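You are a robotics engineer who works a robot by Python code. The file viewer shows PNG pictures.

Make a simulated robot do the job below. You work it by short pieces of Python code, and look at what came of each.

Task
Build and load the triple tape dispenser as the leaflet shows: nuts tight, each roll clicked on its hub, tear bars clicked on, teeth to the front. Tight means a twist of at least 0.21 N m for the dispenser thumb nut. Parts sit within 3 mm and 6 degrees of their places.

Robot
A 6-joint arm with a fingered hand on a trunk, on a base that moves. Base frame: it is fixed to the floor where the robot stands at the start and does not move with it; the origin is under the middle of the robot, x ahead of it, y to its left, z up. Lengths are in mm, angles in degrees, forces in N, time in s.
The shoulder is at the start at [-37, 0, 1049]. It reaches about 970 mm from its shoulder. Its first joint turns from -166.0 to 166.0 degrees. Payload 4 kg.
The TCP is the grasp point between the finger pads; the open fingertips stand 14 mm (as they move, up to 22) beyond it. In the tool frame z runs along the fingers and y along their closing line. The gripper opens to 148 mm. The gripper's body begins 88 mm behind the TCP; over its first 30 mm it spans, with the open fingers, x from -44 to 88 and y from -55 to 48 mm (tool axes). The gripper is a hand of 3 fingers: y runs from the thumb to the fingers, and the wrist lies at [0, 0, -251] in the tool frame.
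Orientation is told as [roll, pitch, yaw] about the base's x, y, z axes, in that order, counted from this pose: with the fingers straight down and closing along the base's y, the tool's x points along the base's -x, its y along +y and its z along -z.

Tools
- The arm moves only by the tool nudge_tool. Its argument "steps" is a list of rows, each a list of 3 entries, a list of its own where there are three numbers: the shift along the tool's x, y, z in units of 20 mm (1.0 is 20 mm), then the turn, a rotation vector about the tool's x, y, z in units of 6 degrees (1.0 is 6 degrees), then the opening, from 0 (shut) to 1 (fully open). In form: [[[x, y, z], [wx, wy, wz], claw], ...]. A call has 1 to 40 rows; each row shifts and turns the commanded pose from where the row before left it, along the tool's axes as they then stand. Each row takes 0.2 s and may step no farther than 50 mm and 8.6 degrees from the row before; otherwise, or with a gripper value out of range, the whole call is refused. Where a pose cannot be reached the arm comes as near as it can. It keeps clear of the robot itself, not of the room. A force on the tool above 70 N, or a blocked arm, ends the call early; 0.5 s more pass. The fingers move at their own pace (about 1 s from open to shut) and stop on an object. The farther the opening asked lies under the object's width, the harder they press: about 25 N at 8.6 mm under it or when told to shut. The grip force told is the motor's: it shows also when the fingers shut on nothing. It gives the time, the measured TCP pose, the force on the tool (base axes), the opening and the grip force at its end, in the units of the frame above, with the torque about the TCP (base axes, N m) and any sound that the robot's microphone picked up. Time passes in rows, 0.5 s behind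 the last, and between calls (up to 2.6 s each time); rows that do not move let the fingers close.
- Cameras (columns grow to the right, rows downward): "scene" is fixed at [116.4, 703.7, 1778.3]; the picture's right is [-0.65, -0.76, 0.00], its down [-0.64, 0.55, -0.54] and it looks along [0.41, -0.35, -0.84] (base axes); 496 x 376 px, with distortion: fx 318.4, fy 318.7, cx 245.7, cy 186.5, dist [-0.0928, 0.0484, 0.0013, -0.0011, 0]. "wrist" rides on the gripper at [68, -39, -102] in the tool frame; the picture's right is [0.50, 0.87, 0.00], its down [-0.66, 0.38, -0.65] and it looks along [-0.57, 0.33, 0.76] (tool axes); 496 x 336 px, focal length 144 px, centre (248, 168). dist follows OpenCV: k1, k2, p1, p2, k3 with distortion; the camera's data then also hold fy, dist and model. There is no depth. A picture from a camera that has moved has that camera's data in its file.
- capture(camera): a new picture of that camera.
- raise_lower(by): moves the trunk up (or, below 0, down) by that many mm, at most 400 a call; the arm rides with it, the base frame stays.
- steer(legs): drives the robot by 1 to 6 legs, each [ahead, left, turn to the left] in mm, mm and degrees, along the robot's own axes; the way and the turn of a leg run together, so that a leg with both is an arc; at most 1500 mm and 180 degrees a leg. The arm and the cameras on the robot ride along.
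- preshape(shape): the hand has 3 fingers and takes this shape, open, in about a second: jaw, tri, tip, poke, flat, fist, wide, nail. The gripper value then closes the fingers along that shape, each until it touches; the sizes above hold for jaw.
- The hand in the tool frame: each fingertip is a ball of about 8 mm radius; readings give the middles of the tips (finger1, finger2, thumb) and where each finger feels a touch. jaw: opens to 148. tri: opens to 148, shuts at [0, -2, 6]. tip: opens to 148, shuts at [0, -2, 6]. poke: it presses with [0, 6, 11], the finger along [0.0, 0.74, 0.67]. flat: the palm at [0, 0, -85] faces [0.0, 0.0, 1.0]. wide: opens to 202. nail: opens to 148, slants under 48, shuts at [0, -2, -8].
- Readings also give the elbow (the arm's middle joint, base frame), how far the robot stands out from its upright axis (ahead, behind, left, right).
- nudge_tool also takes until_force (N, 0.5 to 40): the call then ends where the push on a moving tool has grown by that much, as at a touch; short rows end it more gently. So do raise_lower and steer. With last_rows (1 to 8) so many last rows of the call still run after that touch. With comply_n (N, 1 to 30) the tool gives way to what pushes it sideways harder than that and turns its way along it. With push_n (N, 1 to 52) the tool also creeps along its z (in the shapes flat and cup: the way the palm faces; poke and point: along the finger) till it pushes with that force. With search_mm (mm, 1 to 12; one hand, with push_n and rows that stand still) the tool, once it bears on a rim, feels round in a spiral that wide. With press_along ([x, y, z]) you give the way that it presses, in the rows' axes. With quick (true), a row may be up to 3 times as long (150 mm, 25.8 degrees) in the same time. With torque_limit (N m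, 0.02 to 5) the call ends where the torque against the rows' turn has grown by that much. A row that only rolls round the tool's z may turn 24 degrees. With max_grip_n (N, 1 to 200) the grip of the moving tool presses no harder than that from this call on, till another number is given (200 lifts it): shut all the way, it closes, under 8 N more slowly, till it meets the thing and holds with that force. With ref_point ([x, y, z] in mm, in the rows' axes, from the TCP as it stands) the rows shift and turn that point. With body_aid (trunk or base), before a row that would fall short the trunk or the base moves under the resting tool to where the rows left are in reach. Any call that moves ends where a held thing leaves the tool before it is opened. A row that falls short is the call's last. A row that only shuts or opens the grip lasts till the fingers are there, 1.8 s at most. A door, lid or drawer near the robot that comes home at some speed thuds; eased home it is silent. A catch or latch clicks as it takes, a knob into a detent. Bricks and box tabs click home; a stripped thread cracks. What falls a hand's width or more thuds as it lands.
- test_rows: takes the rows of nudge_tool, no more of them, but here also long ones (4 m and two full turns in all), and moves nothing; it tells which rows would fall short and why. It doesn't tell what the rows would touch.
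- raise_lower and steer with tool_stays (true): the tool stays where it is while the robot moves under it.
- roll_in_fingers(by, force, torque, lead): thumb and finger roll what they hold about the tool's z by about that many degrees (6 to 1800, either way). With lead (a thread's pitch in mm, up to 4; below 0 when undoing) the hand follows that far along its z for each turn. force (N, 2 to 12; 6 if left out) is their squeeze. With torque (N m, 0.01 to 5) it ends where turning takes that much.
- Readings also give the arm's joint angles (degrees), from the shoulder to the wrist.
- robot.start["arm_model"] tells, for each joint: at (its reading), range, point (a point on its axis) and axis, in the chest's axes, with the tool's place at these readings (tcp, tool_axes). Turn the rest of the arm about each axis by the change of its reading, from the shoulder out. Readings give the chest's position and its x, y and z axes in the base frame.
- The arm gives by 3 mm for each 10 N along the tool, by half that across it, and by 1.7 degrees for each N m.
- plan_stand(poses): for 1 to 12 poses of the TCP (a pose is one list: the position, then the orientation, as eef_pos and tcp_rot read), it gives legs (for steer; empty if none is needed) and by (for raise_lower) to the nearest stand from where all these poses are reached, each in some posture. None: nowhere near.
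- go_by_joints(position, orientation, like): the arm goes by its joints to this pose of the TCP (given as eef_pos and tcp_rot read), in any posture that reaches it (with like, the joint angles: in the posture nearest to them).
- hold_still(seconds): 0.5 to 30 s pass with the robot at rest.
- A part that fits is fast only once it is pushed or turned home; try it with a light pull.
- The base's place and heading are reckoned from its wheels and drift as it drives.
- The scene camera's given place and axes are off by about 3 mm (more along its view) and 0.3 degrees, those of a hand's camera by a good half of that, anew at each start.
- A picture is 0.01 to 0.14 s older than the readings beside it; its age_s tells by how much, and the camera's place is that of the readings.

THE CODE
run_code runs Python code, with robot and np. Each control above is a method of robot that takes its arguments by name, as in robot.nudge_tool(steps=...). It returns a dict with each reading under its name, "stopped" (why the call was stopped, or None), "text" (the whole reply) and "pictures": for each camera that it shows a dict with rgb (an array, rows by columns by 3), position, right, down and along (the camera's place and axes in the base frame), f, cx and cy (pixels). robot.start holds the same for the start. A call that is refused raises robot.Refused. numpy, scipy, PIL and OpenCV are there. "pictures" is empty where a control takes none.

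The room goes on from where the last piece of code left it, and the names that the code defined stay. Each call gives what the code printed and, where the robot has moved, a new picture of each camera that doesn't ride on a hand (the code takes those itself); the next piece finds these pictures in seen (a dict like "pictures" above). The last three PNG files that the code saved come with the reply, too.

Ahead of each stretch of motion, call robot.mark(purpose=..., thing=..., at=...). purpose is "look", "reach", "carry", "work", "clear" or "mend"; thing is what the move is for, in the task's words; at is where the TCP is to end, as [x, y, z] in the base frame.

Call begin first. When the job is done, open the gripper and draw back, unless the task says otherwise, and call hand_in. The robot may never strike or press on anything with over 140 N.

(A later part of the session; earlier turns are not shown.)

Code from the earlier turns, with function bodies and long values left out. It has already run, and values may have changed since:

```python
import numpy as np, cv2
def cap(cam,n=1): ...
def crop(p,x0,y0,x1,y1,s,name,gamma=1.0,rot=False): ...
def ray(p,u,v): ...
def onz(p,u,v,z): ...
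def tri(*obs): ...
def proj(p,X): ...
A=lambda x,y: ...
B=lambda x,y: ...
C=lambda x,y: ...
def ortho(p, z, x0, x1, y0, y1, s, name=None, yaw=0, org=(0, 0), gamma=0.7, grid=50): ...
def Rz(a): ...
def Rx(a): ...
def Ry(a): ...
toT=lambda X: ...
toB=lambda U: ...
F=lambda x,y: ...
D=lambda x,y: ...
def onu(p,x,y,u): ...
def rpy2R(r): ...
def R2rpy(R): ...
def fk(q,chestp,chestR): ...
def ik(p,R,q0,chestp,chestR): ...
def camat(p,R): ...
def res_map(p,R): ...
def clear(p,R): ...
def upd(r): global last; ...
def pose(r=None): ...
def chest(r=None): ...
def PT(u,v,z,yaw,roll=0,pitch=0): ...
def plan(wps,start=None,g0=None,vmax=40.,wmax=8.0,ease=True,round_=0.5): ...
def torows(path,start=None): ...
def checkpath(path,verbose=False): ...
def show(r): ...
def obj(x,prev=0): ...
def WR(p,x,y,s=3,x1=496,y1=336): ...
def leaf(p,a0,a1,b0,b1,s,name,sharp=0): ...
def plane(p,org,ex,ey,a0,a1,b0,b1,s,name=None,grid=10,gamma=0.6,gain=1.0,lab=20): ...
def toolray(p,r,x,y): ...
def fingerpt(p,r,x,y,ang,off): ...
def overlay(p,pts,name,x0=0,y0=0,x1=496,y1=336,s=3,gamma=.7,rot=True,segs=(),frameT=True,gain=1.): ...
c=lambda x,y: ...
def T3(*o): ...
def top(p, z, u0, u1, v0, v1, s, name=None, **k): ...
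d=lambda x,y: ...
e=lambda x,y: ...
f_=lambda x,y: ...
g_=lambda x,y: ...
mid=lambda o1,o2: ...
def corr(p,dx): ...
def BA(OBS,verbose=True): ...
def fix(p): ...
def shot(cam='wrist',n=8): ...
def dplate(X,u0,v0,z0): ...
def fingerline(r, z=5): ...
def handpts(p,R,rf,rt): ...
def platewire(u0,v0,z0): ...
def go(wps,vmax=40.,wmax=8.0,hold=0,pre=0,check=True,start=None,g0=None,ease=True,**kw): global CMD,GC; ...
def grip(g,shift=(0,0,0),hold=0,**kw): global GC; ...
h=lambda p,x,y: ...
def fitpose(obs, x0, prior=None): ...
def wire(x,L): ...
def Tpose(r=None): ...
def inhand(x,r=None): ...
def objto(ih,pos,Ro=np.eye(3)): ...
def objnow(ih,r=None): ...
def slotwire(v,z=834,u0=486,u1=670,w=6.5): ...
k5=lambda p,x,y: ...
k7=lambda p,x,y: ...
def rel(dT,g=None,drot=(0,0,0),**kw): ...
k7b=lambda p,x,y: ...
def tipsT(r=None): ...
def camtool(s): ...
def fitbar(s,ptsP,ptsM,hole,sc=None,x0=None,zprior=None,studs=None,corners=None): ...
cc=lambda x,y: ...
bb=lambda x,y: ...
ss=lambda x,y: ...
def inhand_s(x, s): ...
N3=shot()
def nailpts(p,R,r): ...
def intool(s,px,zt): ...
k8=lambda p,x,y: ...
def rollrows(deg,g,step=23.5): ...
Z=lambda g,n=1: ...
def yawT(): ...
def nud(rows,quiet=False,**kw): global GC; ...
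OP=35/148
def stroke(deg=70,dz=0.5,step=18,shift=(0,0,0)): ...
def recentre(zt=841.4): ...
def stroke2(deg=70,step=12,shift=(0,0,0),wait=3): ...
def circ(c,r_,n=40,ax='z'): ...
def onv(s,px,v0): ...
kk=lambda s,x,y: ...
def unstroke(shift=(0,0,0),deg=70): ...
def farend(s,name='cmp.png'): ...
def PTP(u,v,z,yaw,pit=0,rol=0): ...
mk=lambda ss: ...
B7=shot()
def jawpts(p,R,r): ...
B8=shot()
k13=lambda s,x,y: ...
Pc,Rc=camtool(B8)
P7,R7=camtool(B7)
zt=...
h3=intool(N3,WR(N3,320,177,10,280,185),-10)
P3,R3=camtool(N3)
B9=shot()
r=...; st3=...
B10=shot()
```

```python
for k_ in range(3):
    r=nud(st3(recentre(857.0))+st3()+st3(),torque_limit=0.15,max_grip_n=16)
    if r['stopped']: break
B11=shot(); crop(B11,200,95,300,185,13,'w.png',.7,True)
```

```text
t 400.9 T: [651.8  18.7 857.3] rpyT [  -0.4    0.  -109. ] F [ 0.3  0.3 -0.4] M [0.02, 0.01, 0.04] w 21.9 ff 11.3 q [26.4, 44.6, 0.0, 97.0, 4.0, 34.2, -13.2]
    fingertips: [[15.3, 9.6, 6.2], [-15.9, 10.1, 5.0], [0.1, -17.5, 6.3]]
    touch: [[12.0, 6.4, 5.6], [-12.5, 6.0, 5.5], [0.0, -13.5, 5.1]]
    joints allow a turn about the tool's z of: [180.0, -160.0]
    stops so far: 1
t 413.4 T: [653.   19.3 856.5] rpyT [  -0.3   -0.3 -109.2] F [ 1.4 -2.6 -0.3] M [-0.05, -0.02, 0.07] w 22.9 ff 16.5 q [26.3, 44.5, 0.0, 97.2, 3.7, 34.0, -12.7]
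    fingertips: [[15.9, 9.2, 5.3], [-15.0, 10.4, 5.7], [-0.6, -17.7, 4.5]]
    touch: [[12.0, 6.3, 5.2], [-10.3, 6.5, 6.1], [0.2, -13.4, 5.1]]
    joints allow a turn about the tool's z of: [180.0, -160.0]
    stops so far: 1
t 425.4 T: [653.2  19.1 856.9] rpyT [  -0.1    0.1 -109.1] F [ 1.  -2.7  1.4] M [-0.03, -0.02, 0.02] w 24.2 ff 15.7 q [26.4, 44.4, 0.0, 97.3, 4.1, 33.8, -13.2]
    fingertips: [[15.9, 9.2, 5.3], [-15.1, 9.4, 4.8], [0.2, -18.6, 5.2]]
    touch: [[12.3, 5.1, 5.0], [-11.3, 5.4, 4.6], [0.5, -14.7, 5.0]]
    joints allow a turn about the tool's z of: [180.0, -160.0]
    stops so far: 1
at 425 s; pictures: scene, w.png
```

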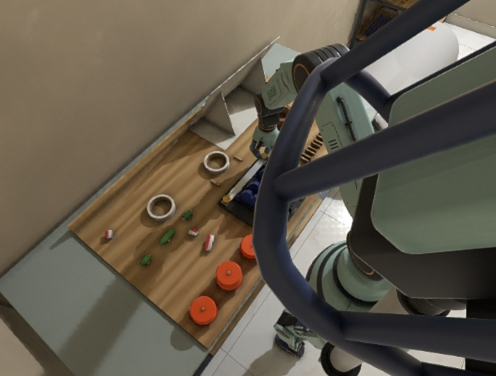

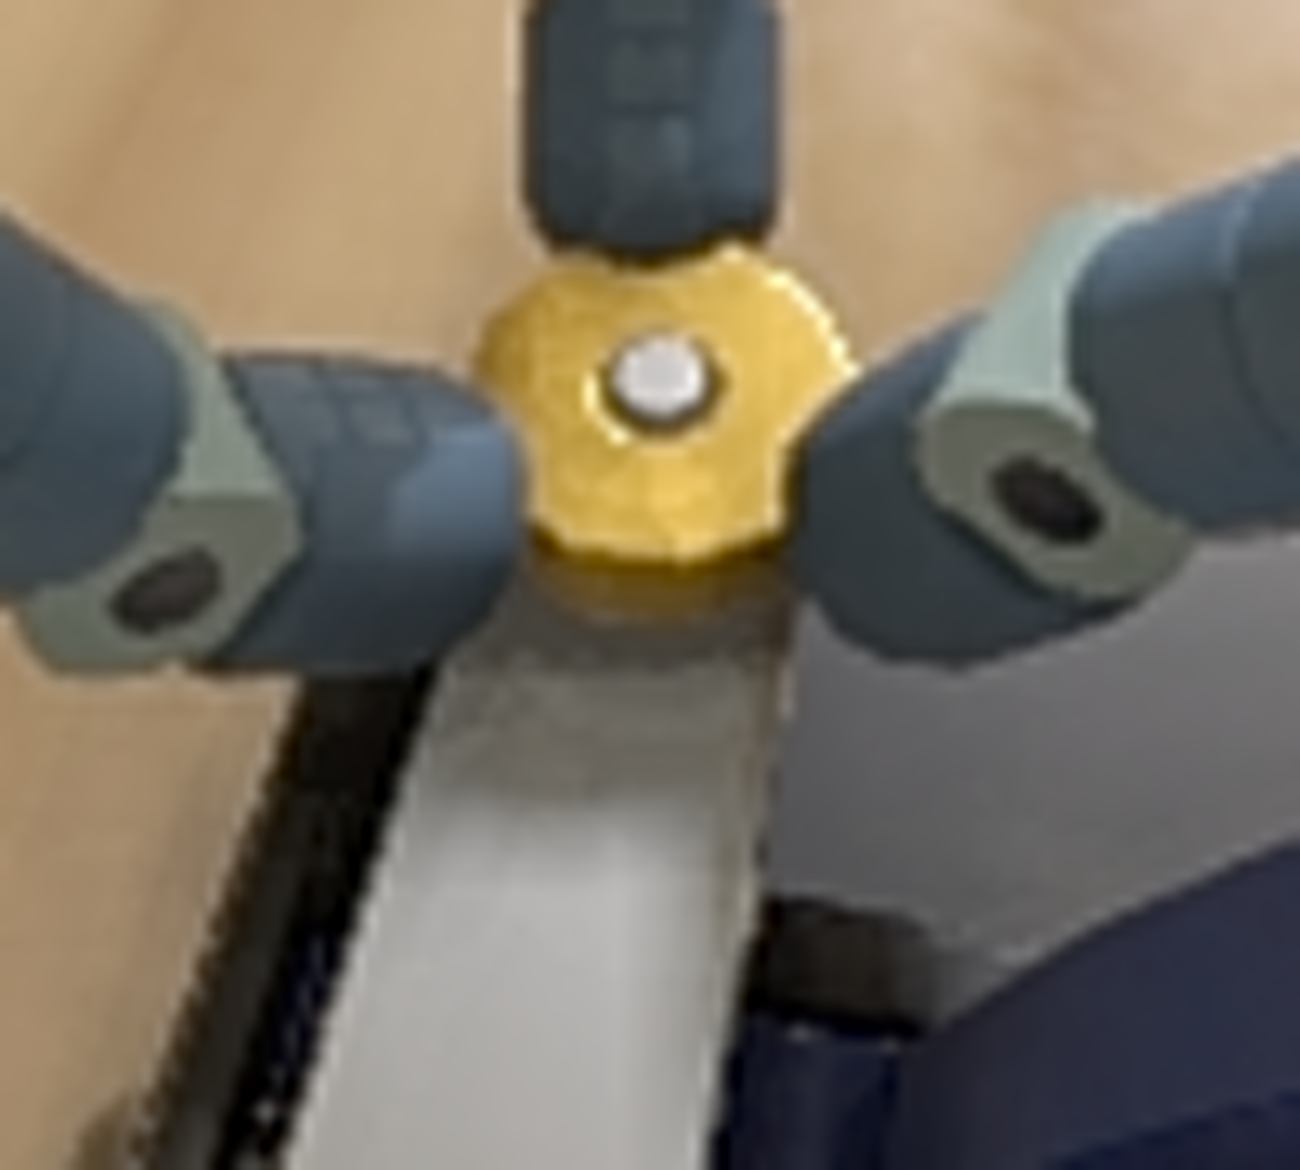

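```python
r=nud(st3(recentre(856.5))+st3()+st3(),torque_limit=0.15,max_grip_n=18)
if not r['stopped']:
    r=nud(st3(recentre(856.3))+st3(),torque_limit=0.15,max_grip_n=22)
for k_ in range(2):
    if r['stopped']: break
    r=nud(st3(recentre(856.3),78,3,10),torque_limit=0.15,max_grip_n=25)
B12=shot(); crop(B12,200,95,300,185,13,'w.png',.7,True)
```

```text
t 438.1 T: [652.1  19.6 859.3] rpyT [  -0.2    0.  -109. ] F [-0.3  0.3  0.1] M [-0.03, 0.05, 0.02] w 22.8 ff 12.0 q [26.4, 44.4, 0.0, 97.1, 3.8, 34.1, -13.0]
    fingertips: [[16.8, 9.8, 6.3], [-16.3, 9.3, 5.2], [-0.8, -17.5, 5.2]]
    touch: [[13.2, 6.1, 6.6], [-11.3, 6.5, 5.8], [-0.5, -12.8, 5.6]]
    joints allow a turn about the tool's z of: [180.0, -160.0]
    stops so far: 1
t 446.4 T: [652.4  20.8 857. ] rpyT [  -0.7    0.1 -109.2] F [-1.2  3.7 -0.2] M [0.02, -0.01, 0.01] w 22.1 ff 21.5 q [26.4, 44.7, 0.0, 96.9, 4.1, 34.4, -13.1]
    fingertips: [[16.1, 8.2, 6.4], [-14.8, 9.8, 5.4], [-0.8, -17.5, 5.2]]
    touch: [[12.4, 6.3, 5.9], [-10.5, 7.0, 5.0], [-1.6, -12.7, 5.2]]
    joints allow a turn about the tool's z of: [180.0, -160.0]
    stops so far: 1
t 451.9 T: [652.9  19.5 855.7] rpyT [  -0.3    0.2 -108.9] F [ 1.3 -2.2 -0.2] M [0.0, -0.03, 0.06] w 22.8 ff 25.6 q [26.5, 44.6, 0.0, 97.2, 4.4, 33.9, -13.7]
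    fingertips: [[15.8, 8.8, 5.2], [-14.8, 9.6, 5.7], [-0.8, -17.5, 5.2]]
    touch: [[12.6, 6.3, 5.3], [-10.8, 5.4, 4.7], [0.0, -13.3, 4.8]]
    joints allow a turn about the tool's z of: [180.0, -160.0]
    stops so far: 1
t 457.4 T: [653.1  20.1 860.3] rpyT [   0.1    0.2 -108.7] F [-0.3  2.   6.7] M [0.03, 0.01, 0.17] w 22.1 ff 24.5 q [26.4, 44.2, 0.0, 97.1, 4.3, 34.3, -13.7]
    fingertips: [[16.6, 1.4, 4.5], [-10.7, 11.3, 3.9], [0.0, -13.1, 2.4]]
    touch: [[12.8, 3.2, 11.9], [-10.0, 7.3, 11.3], [3.3, -13.8, 11.8]]
    joints allow a turn about the tool's z of: [180.0, -160.0]
    stops so far: 1
at 457 s; pictures: scene, w.png
```

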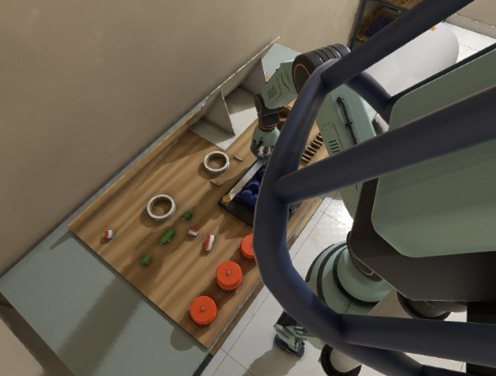

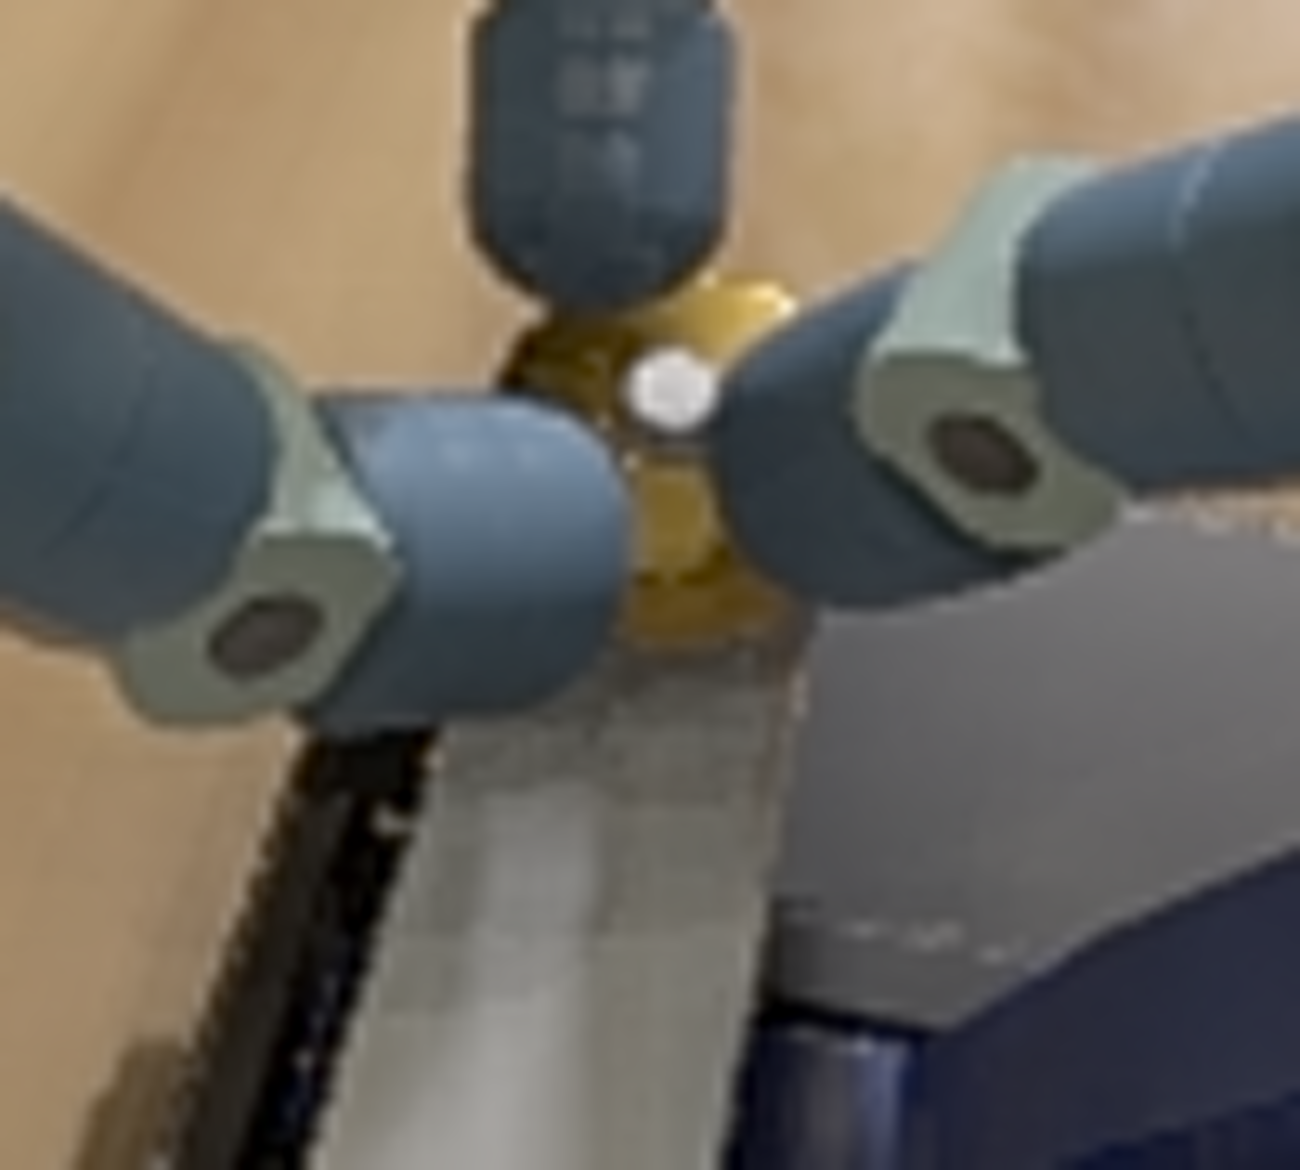

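```python
pT=Tpose()[0]
r=grip(OP,hold=1)
r=go([PTP(652.4,19.7,857.5,-62)+(OP,),PTP(652.4,19.7,852,-58)+(OP,)],vmax=3,wmax=8,until_force=2.5)
r=grip(0,hold=4,max_grip_n=200)
B13=shot(); crop(B13,200,95,300,185,13,'w.png',.7,True)
```

```text
t 459.6 T: [654.   20.  859.6] rpyT [  -0.2    0.1 -108.8] F [ 0.4  0.8 -0.2] M [-0.06, 0.01, 0.02] w 35.2 ff 0.1 q [26.4, 44.3, 0.0, 97.0, 4.2, 34.3, -13.6]
    mean force: [0.17, 0.28, 0.22]
    fingertips: [[21.6, 13.1, 6.3], [-21.8, 12.7, 5.9], [0.6, -25.2, 6.0]]
    joints allow a turn about the tool's z of: [180.0, -160.0]
    stops so far: 1
rows 9 ik err 0.0 qmin [ 26.3  44.2  97.1   4.1  33.1 -64.3] qmax [ 26.3  45.   97.5   4.2  34.3 -17.6]
t 461.8 T: [652.8  19.4 855.3] rpyT [  0.1   0.4 -63.4] F [0.7 0.4 1.5] M [0.06, -0.0, 0.0] w 35.1 ff 0.2 q [26.6, 44.7, 0.0, 97.3, 4.6, 33.7, -59.6]
    fingertips: [[21.6, 13.1, 6.3], [-21.8, 12.7, 5.9], [0.6, -25.2, 6.0]]
    touch: [[21.5, 11.9, 15.2], -, -]
    joints allow a turn about the tool's z of: [230.0, -110.0]
    stops so far: 1
    stopped in row 8: the force on the tool changed by as much as was asked; the commanded pose now lies on the row's line, as far along as the tool got
t 463.6 T: [652.6  19.2 855.8] rpyT [  0.1   0.4 -63.4] F [ 0.8  0.3 -0.1] M [0.05, -0.0, 0.02] w 23.8 ff 24.6 q [26.6, 44.8, 0.0, 97.3, 4.6, 33.6, -59.6]
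    mean force: [0.2, 0.47, 1.15]
    fingertips: [[16.1, 8.7, 5.4], [-16.4, 9.5, 4.3], [0.1, -17.0, 4.8]]
    touch: [[11.4, 6.1, 6.4], [-12.1, 7.6, 5.4], [-0.4, -12.3, 4.4]]
    joints allow a turn about the tool's z of: [230.0, -110.0]
    stops so far: 1
at 464 s; pictures: scene, w.png
```

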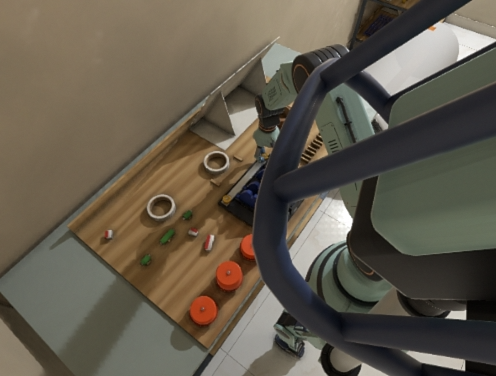

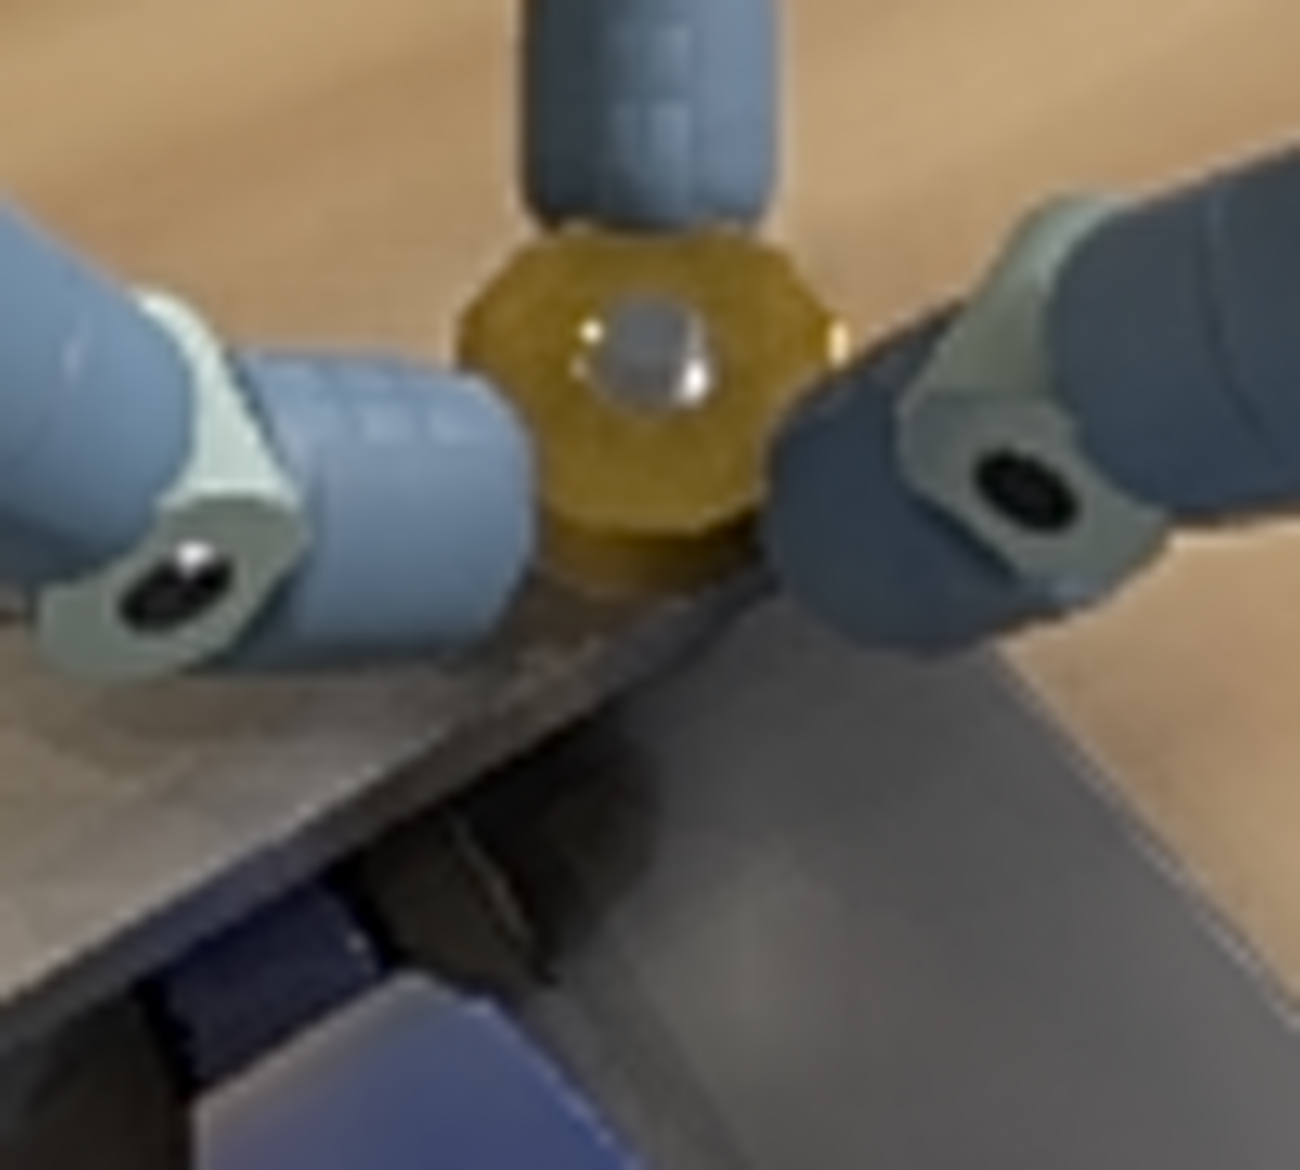

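```python
r=nud(rollrows(22,0,3),torque_limit=0.29)
B14=shot(); crop(B14,200,95,300,185,13,'w.png',.7,True)
```

```text
t 466.2 T: [651.5  17.8 854.9] rpyT [  0.    0.5 -84.6] F [-1.2 -3.3 -0.9] M [0.04, -0.02, 0.28] w 23.7 ff 25.0 q [26.8, 44.8, 0.0, 97.1, 4.9, 33.9, -38.7]
    fingertips: [[18.6, 6.1, 5.6], [-14.6, 11.7, 4.2], [0.1, -17.0, 4.8]]
    touch: [[14.1, 5.4, 5.9], [-9.3, 8.1, 3.5], [0.5, -12.1, 5.4]]
    joints allow a turn about the tool's z of: [210.0, -130.0]
    stops so far: 1
at 466 s; pictures: scene, w.png
```

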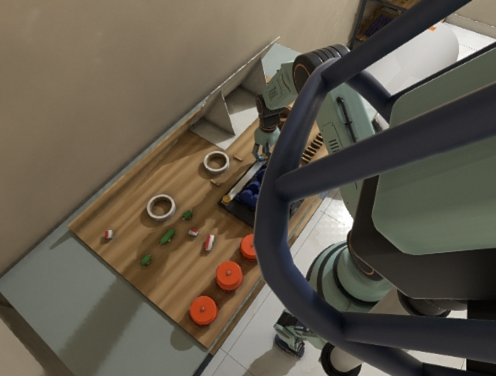

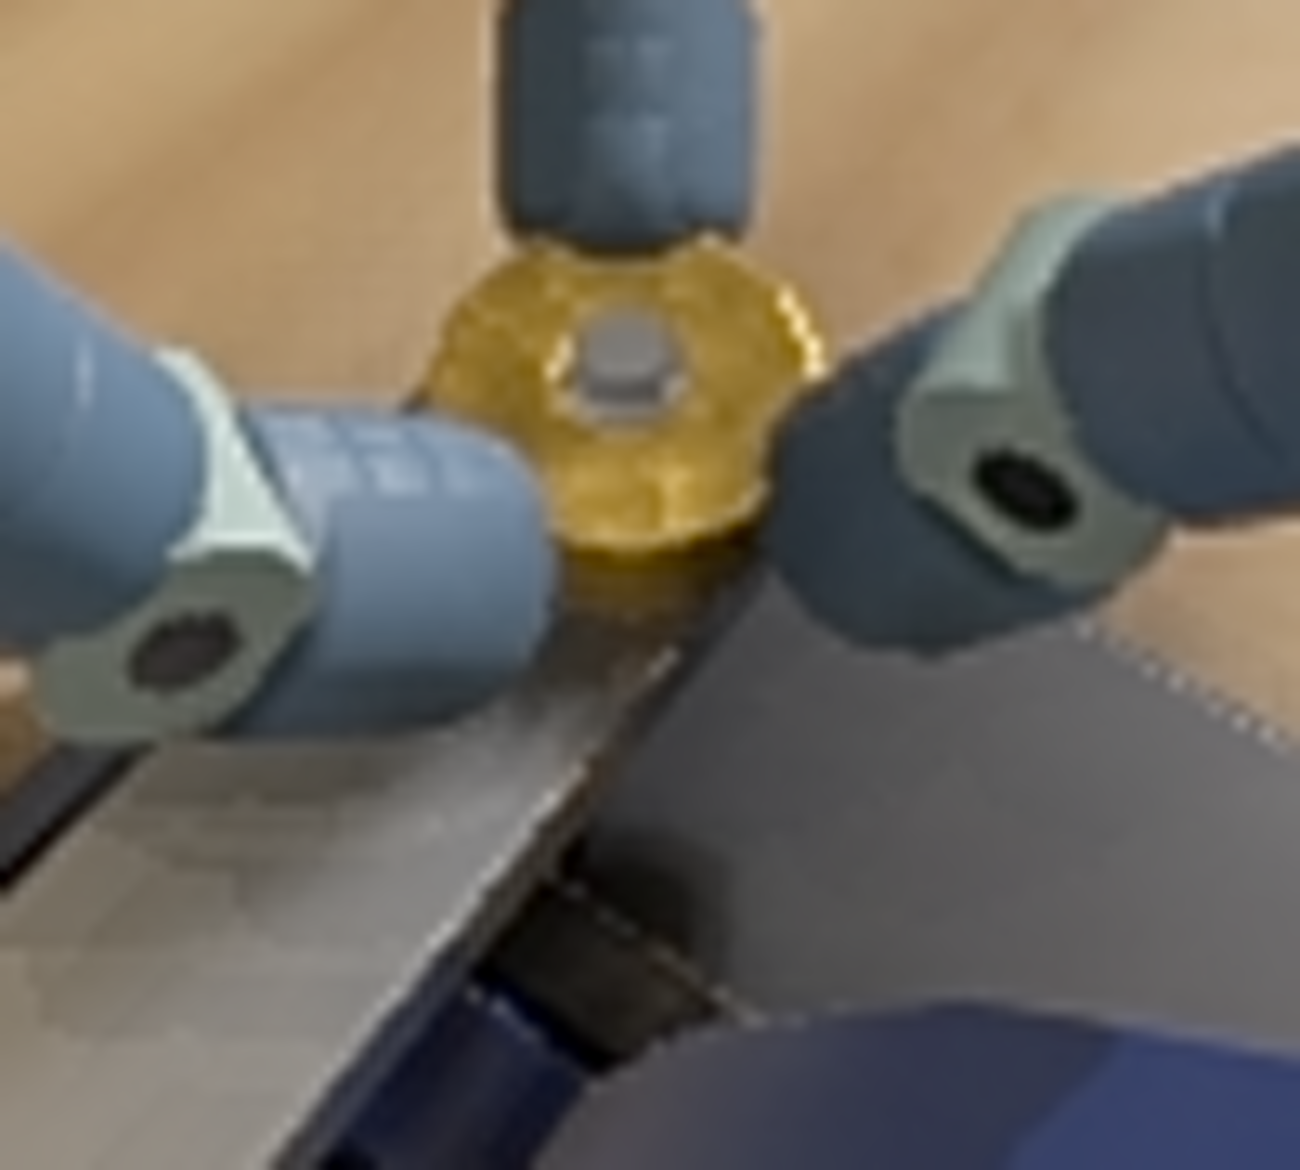

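```python
r=nud(rollrows(9,0,2.3),torque_limit=0.07)
B15=shot(); crop(B15,200,95,300,185,13,'w.png',.7,True)
```

```text
t 467.5 T: [651.   20.5 855. ] rpyT [ -0.2  -0.1 -93.6] F [-2.2  3.8 -0.4] M [-0.07, -0.04, 0.25] w 22.9 ff 24.9 q [26.5, 44.7, 0.0, 97.4, 4.2, 33.6, -28.7]
    fingertips: [[17.8, 4.6, 5.1], [-16.4, 11.3, 5.5], [-0.7, -15.9, 4.1]]
    touch: [[12.2, 3.4, 5.5], [-12.1, 8.7, 4.7], [-1.3, -12.5, 4.2]]
    joints allow a turn about the tool's z of: [200.0, -140.0]
    stops so far: 1
at 467 s; pictures: scene, w.png
```

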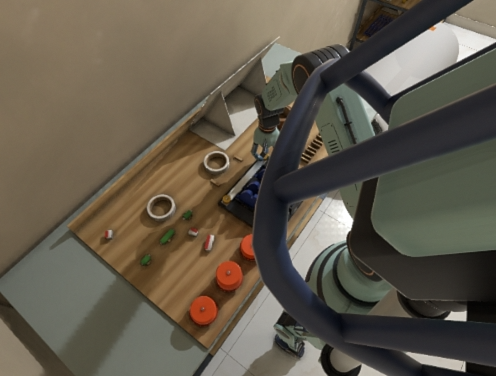

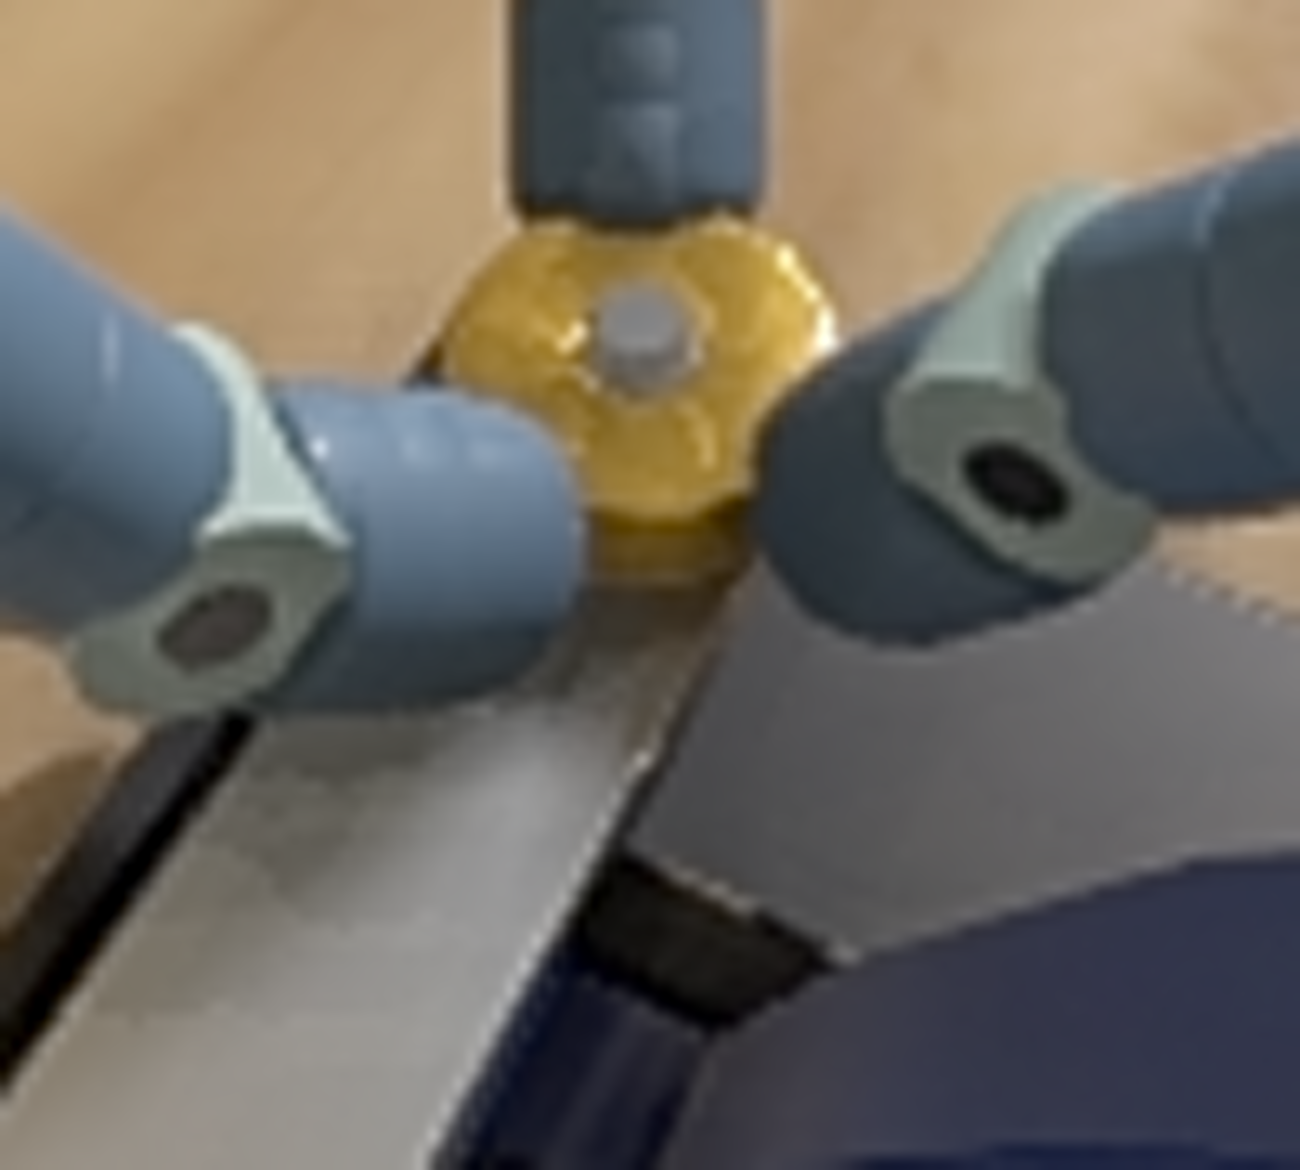

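```python
rows=rollrows(15,0,2.5); sh=recentre(855.0); rows[0][0]=(sh/20).tolist()
r=nud(rows,torque_limit=0.09)
B16=shot()
def nutview(s,c,zt=850.5):
    im=top(s,zt,c[0]-20,c[0]+20,c[1]-20,c[1]+20,15,None,gamma=.7,grid=0) 
    return im
```

```text
t 468.6 T: [650.4  21.6 853.9] rpyT [ -0.1   0.3 -97.7] F [-1.   3.2 -0.6] M [-0.1, -0.05, 0.35] w 23.0 ff 25.2 q [26.4, 44.5, 0.0, 97.8, 4.5, 33.2, -25.0]
    fingertips: [[15.1, 6.4, 4.0], [-17.3, 10.9, 5.0], [-0.7, -15.9, 4.1]]
    touch: [[9.8, 6.4, 4.2], [-12.8, 8.4, 4.6], [-1.1, -11.0, 4.2]]
    joints allow a turn about the tool's z of: [190.0, -140.0]
    stops so far: 1
    stopped in row 3: the torque grew by the amount asked; the commanded pose is now the measured one
at 469 s; pictures: scene
```

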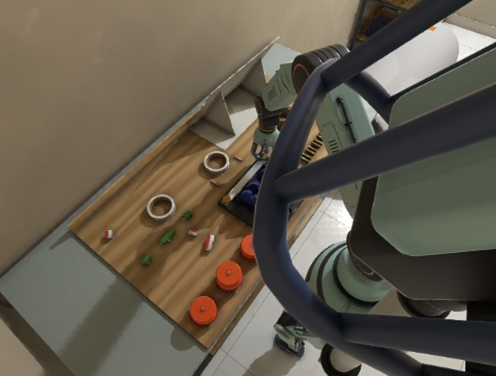

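```python
robot.mark(purpose='clear',thing='second thumb nut',at=toB([660,25,900]).tolist())
r=grip(38/148,hold=1)
assert 'touch' not in r['text']
robot.mark(purpose='reach',thing='first thumb nut',at=toB([652,249.3,855.5]).tolist())
r=go([PTP(653,20,880,-97),PTP(672,60,912,-93),PTP(672,210,912,-80),PTP(652.5,249.3,882,-75),PTP(652.3,249.3,866,-75)],vmax=40,hold=1)
A1=shot(); crop(A1,200,95,300,185,13,'w.png',.7,True)
```

```text
t 470.1 T: [652.6  20.2 854.2] rpyT [ -0.1   0.2 -98.2] F [ 0.8 -0.7 -0.4] M [0.03, -0.01, -0.04] w 39.1 ff 0.0 q [26.5, 44.7, 0.0, 97.4, 4.7, 33.5, -24.7]
    mean force: [-0.35, 0.77, 0.67]
    fingertips: [[25.4, 15.1, 6.1], [-22.9, 14.2, 5.9], [0.9, -25.8, 7.1]]
    joints allow a turn about the tool's z of: [190.0, -140.0]
    stops so far: 1
rows 9 ik err 0.0 qmin [  1.   33.   97.7   0.2  25.9 -25. ] qmax [ 26.5  42.3 112.3   4.   38.8 -18.4]
t 472.3 T: [652.1 250.6 866.4] rpyT [ -0.2   0.2 -74.9] F [-0.6  0.5 -0.1] M [0.02, 0.01, 0.0] w 38.4 ff 0.1 q [0.8, 36.8, 0.0, 112.1, 0.4, 26.2, -18.9]
    fingertips: [[24.5, 13.7, 6.2], [-22.9, 14.2, 5.9], [0.9, -25.8, 7.1]]
    joints allow a turn about the tool's z of: [190.0, -150.0]
    stops so far: 1
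at 472 s; pictures: scene, w.png
```

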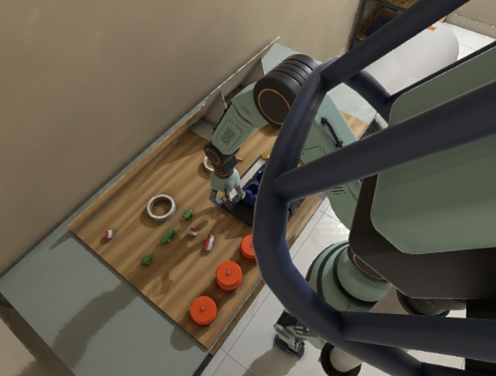

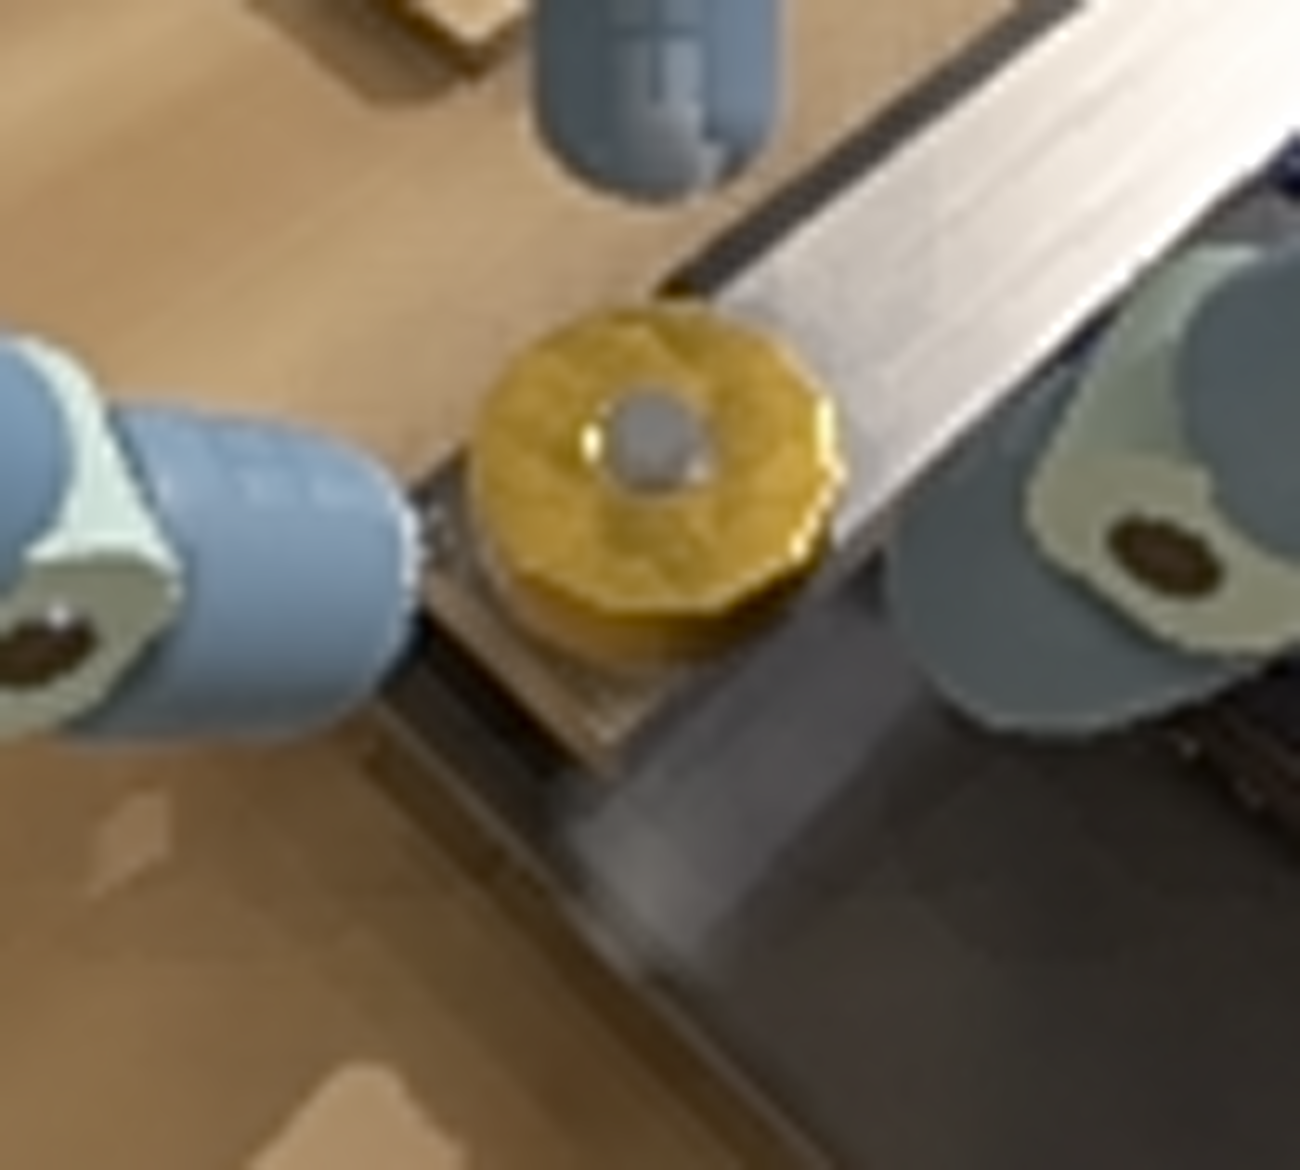

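```python
na=toT(onz(*k13(A1,657,455),850.5)); Pc,Rc=camtool(A1); print(na,Pc)
r=go([PTP(652.2,249.6,858,-80)+(OP,),PTP(652.2,249.6,855.5,-80)+(OP,)],vmax=5,until_force=2.5)
r=grip(0,hold=4,max_grip_n=200)
robot.mark(purpose='work',thing='first thumb nut: tighten',at=toB([652,249.3,855.5]).tolist())
r=nud(rollrows(64,0,5),torque_limit=0.2)
A2=shot(); crop(A2,200,95,300,185,13,'w.png',.7,True)
```

```text
[651.9 248.7 850.5] [651.1 249.9 867.1]
rows 4 ik err 0.0 qmin [  0.8  37.3 111.8   0.2  24.6 -17.6] qmax [  0.8  38.5 111.8   0.4  25.9 -13.5]
t 473.5 T: [650.3 248.6 855.6] rpyT [ -0.   -0.2 -80. ] F [-0.  -0.2  0.8] M [-0.01, 0.0, 0.01] w 35.5 ff 0.1 q [0.9, 38.1, 0.0, 112.3, -0.4, 24.4, -13.0]
    fingertips: [[22.1, 12.6, 5.7], [-20.4, 12.3, 6.1], [0.0, -24.9, 5.7]]
    joints allow a turn about the tool's z of: [180.0, -160.0]
    stops so far: 1
t 475.5 T: [650.6 248.7 855.3] rpyT [  0.1  -0.1 -80. ] F [-0.1  0.4  0.6] M [0.03, 0.0, 0.0] w 23.6 ff 17.8 q [0.9, 38.1, 0.0, 112.3, -0.3, 24.3, -13.1]
    mean force: [-0.32, -0.06, -0.14]
    fingertips: [[17.6, 10.2, 6.1], [-16.6, 9.2, 5.1], [-0.4, -16.0, 5.1]]
    touch: [[14.1, 7.8, 6.3], [-11.1, 6.8, 4.6], [0.1, -11.3, 5.3]]
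    joints allow a turn about the tool's z of: [180.0, -160.0]
    stops so far: 1
t 477.0 T: [649.7 248.7 855.9] rpyT [  0.3   0.9 -98.7] F [-3.7  0.5 -0.2] M [0.25, -0.12, 0.23] w 22.9 ff 24.5 q [1.5, 37.9, 0.0, 112.8, 2.2, 23.8, 2.5]
    fingertips: [[20.7, 6.0, 5.5], [-15.3, 9.1, 5.5], [-0.6, -15.4, 3.8]]
    touch: [[17.4, 7.6, 11.5], [-10.1, 8.5, 4.6], [0.8, -11.6, 3.6]]
    joints allow a turn about the tool's z of: [170.0, -170.0]
    stops so far: 1
    stopped in row 5: the torque grew by the amount asked; the commanded pose is now the measured one
at 477 s; pictures: scene, w.png
```

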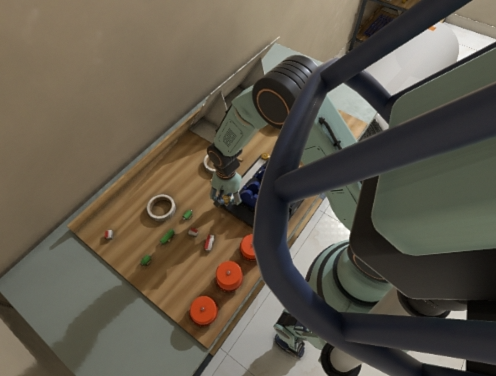

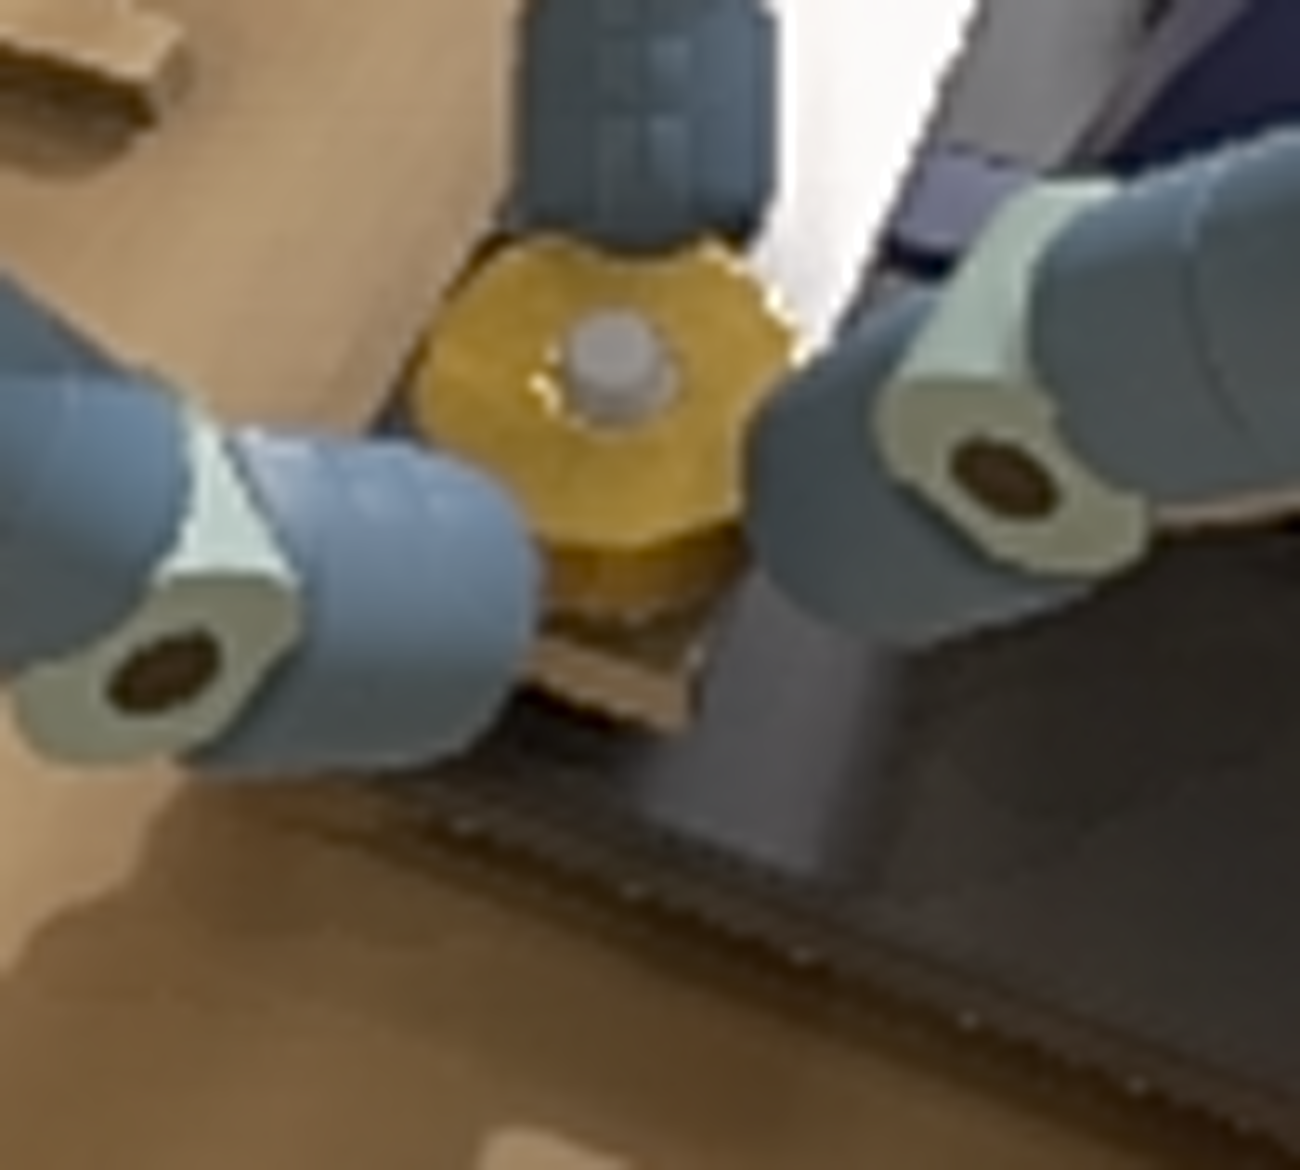

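```python
r=grip(OP,shift=(0,0,1.5),hold=1)
r=go([PTP(652.2,249.4,857.6,-108)+(OP,),PTP(652.2,249.4,853,-108)+(OP,)],vmax=1.5,wmax=8,until_force=2.0)
r=grip(0,hold=5,max_grip_n=200)
A3=shot()
r=nud(rollrows(24,0,3),torque_limit=0.29)
A4=shot(); crop(A4,200,95,300,185,13,'w.png',.7,True)
```

```text
t 478.1 T: [650.5 248.4 857.3] rpyT [  0.2   0.4 -99. ] F [0.3 0.2 0.6] M [-0.01, -0.03, -0.02] w 33.3 ff 0.1 q [1.3, 37.8, 0.0, 112.6, 1.1, 24.2, 4.1]
    mean force: [-0.22, -0.32, -0.43]
    fingertips: [[24.1, 10.6, 6.0], [-20.1, 11.9, 6.7], [0.0, -22.7, 5.1]]
    joints allow a turn about the tool's z of: [170.0, -170.0]
    stops so far: 1
rows 6 ik err 0.0 qmin [  0.9  38.1 111.7   0.2  24.4   8. ] qmax [  1.1  38.8 112.1   0.8  24.9  14.4]
t 479.8 T: [652.2 248.4 854.4] rpyT [   0.1   -0.1 -108.1] F [ 1.5 -0.2  1.9] M [-0.01, -0.02, 0.0] w 33.8 ff 0.1 q [1.0, 38.2, 0.0, 111.8, 0.0, 24.8, 14.5]
    fingertips: [[22.8, 13.1, 6.0], [-22.2, 13.4, 5.5], [-0.5, -24.6, 5.8]]
    touch: [-, [-20.6, 11.8, 14.9], -]
    joints allow a turn about the tool's z of: [160.0, -180.0]
    stops so far: 1
    stopped in row 6: the force on the tool changed by as much as was asked; the commanded pose now lies on the row's line, as far along as the tool got
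t 481.3 T: [651.9 248.5 854.5] rpyT [   0.     0.3 -108.1] F [-0.8  0.1  0.8] M [0.16, -0.17, -0.01] w 22.0 ff 17.4 q [1.1, 38.1, 0.0, 112.1, 0.9, 24.5, 13.7]
    mean force: [-0.17, -0.25, 1.56]
    fingertips: [[17.6, 11.3, 6.5], [-15.0, 9.6, 5.1], [0.1, -18.7, 5.6]]
    touch: [[19.5, 7.8, 15.3], [-9.6, 6.8, 5.7], [1.0, -14.1, 6.1]]
    joints allow a turn about the tool's z of: [160.0, -180.0]
    stops so far: 1
t 483.8 T: [652.9 249.7 855.7] rpyT [  -0.1    0.2 -131.7] F [ 1.   5.2 -0.2] M [0.04, 0.03, 0.17] w 20.4 ff 24.9 q [1.0, 38.2, 0.0, 111.9, 0.9, 24.7, 37.3]
    fingertips: [[17.0, 7.7, 5.3], [-13.2, 9.7, 4.7], [-0.1, -18.2, 5.1]]
    touch: [[12.0, 6.2, 6.5], [-11.0, 7.9, 5.7], [-1.1, -13.3, 5.4]]
    joints allow a turn about the tool's z of: [130.0, -210.0]
    stops so far: 1
at 484 s; pictures: scene, w.png
```

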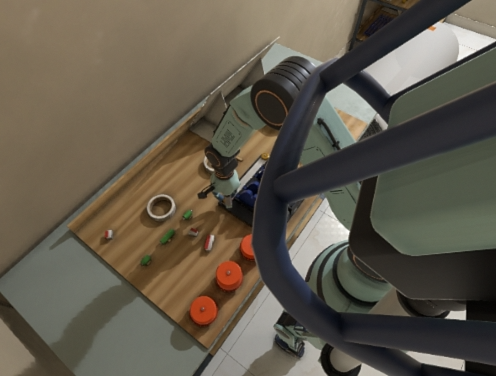

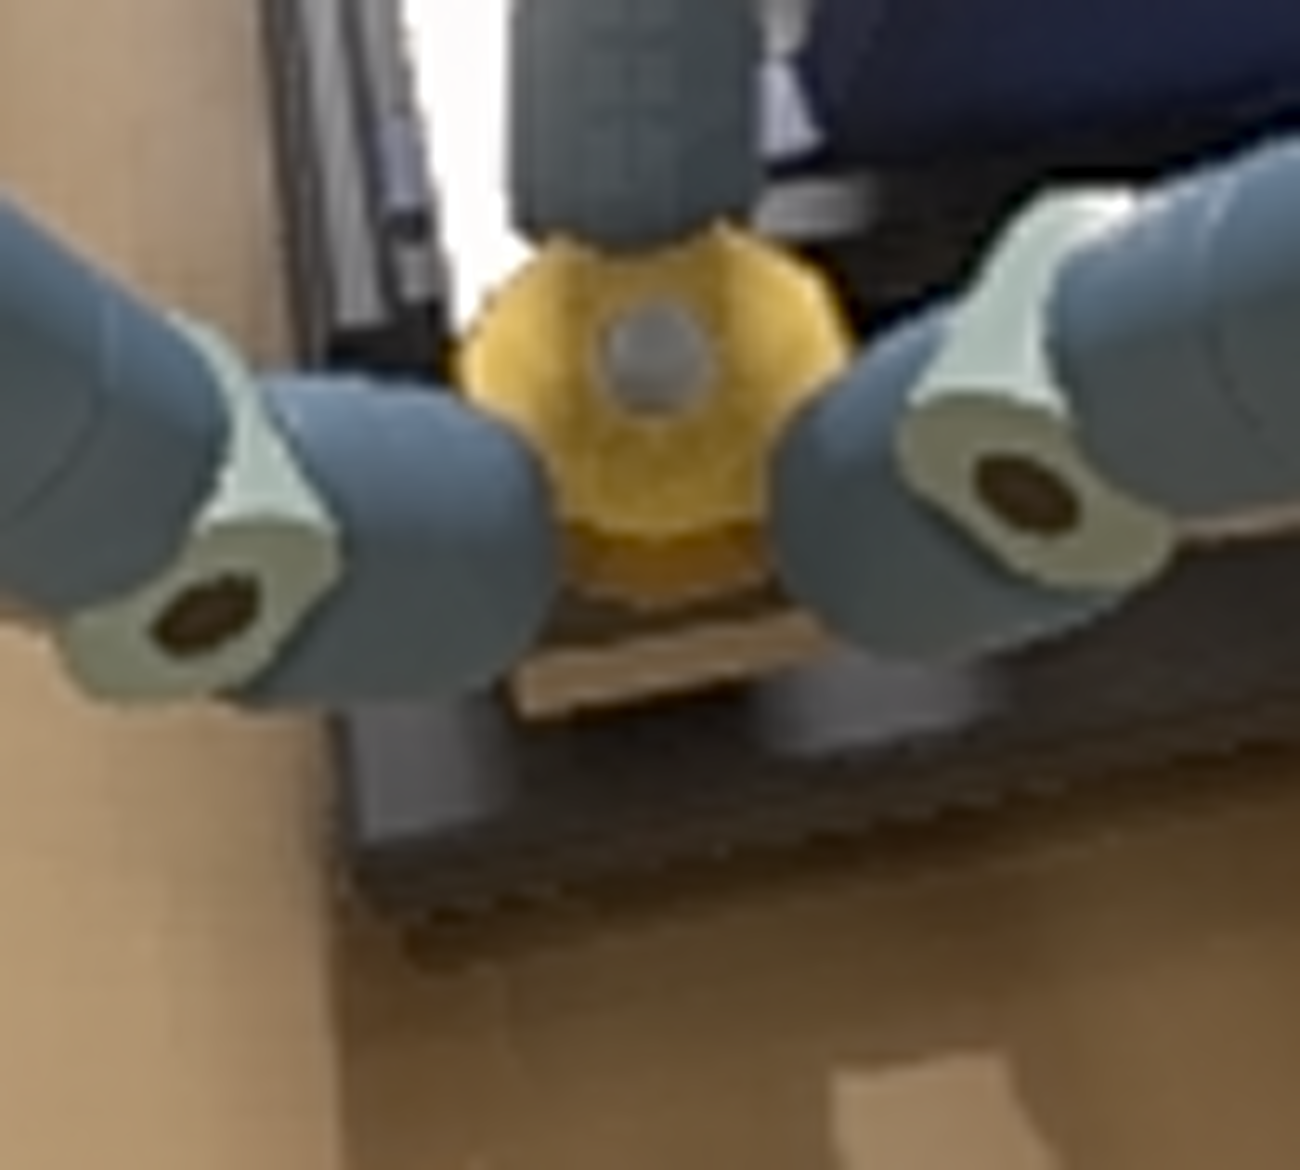

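```python
rows=rollrows(18,0,2.5); sh=recentre(855.2); rows[0][0]=(sh/20).tolist()
r=nud(rows,torque_limit=0.17)
A5=shot(); crop(A5,200,95,300,185,13,'w.png',.7,True)
```

```text
t 485.8 T: [653.7 250.4 854.8] rpyT [   0.1    0.2 -149.7] F [ 3.7  3.6 -0.1] M [0.01, 0.03, 0.22] w 20.6 ff 25.3 q [0.8, 38.2, 0.0, 112.0, 0.3, 24.5, 56.2]
    fingertips: [[14.8, 9.3, 6.1], [-15.7, 9.7, 5.4], [-0.1, -18.2, 5.1]]
    touch: [[10.5, 8.3, 6.0], [-13.4, 7.1, 6.3], [-1.2, -13.1, 4.6]]
    joints allow a turn about the tool's z of: [110.0, -230.0]
    stops so far: 1
at 486 s; pictures: scene, w.png
```

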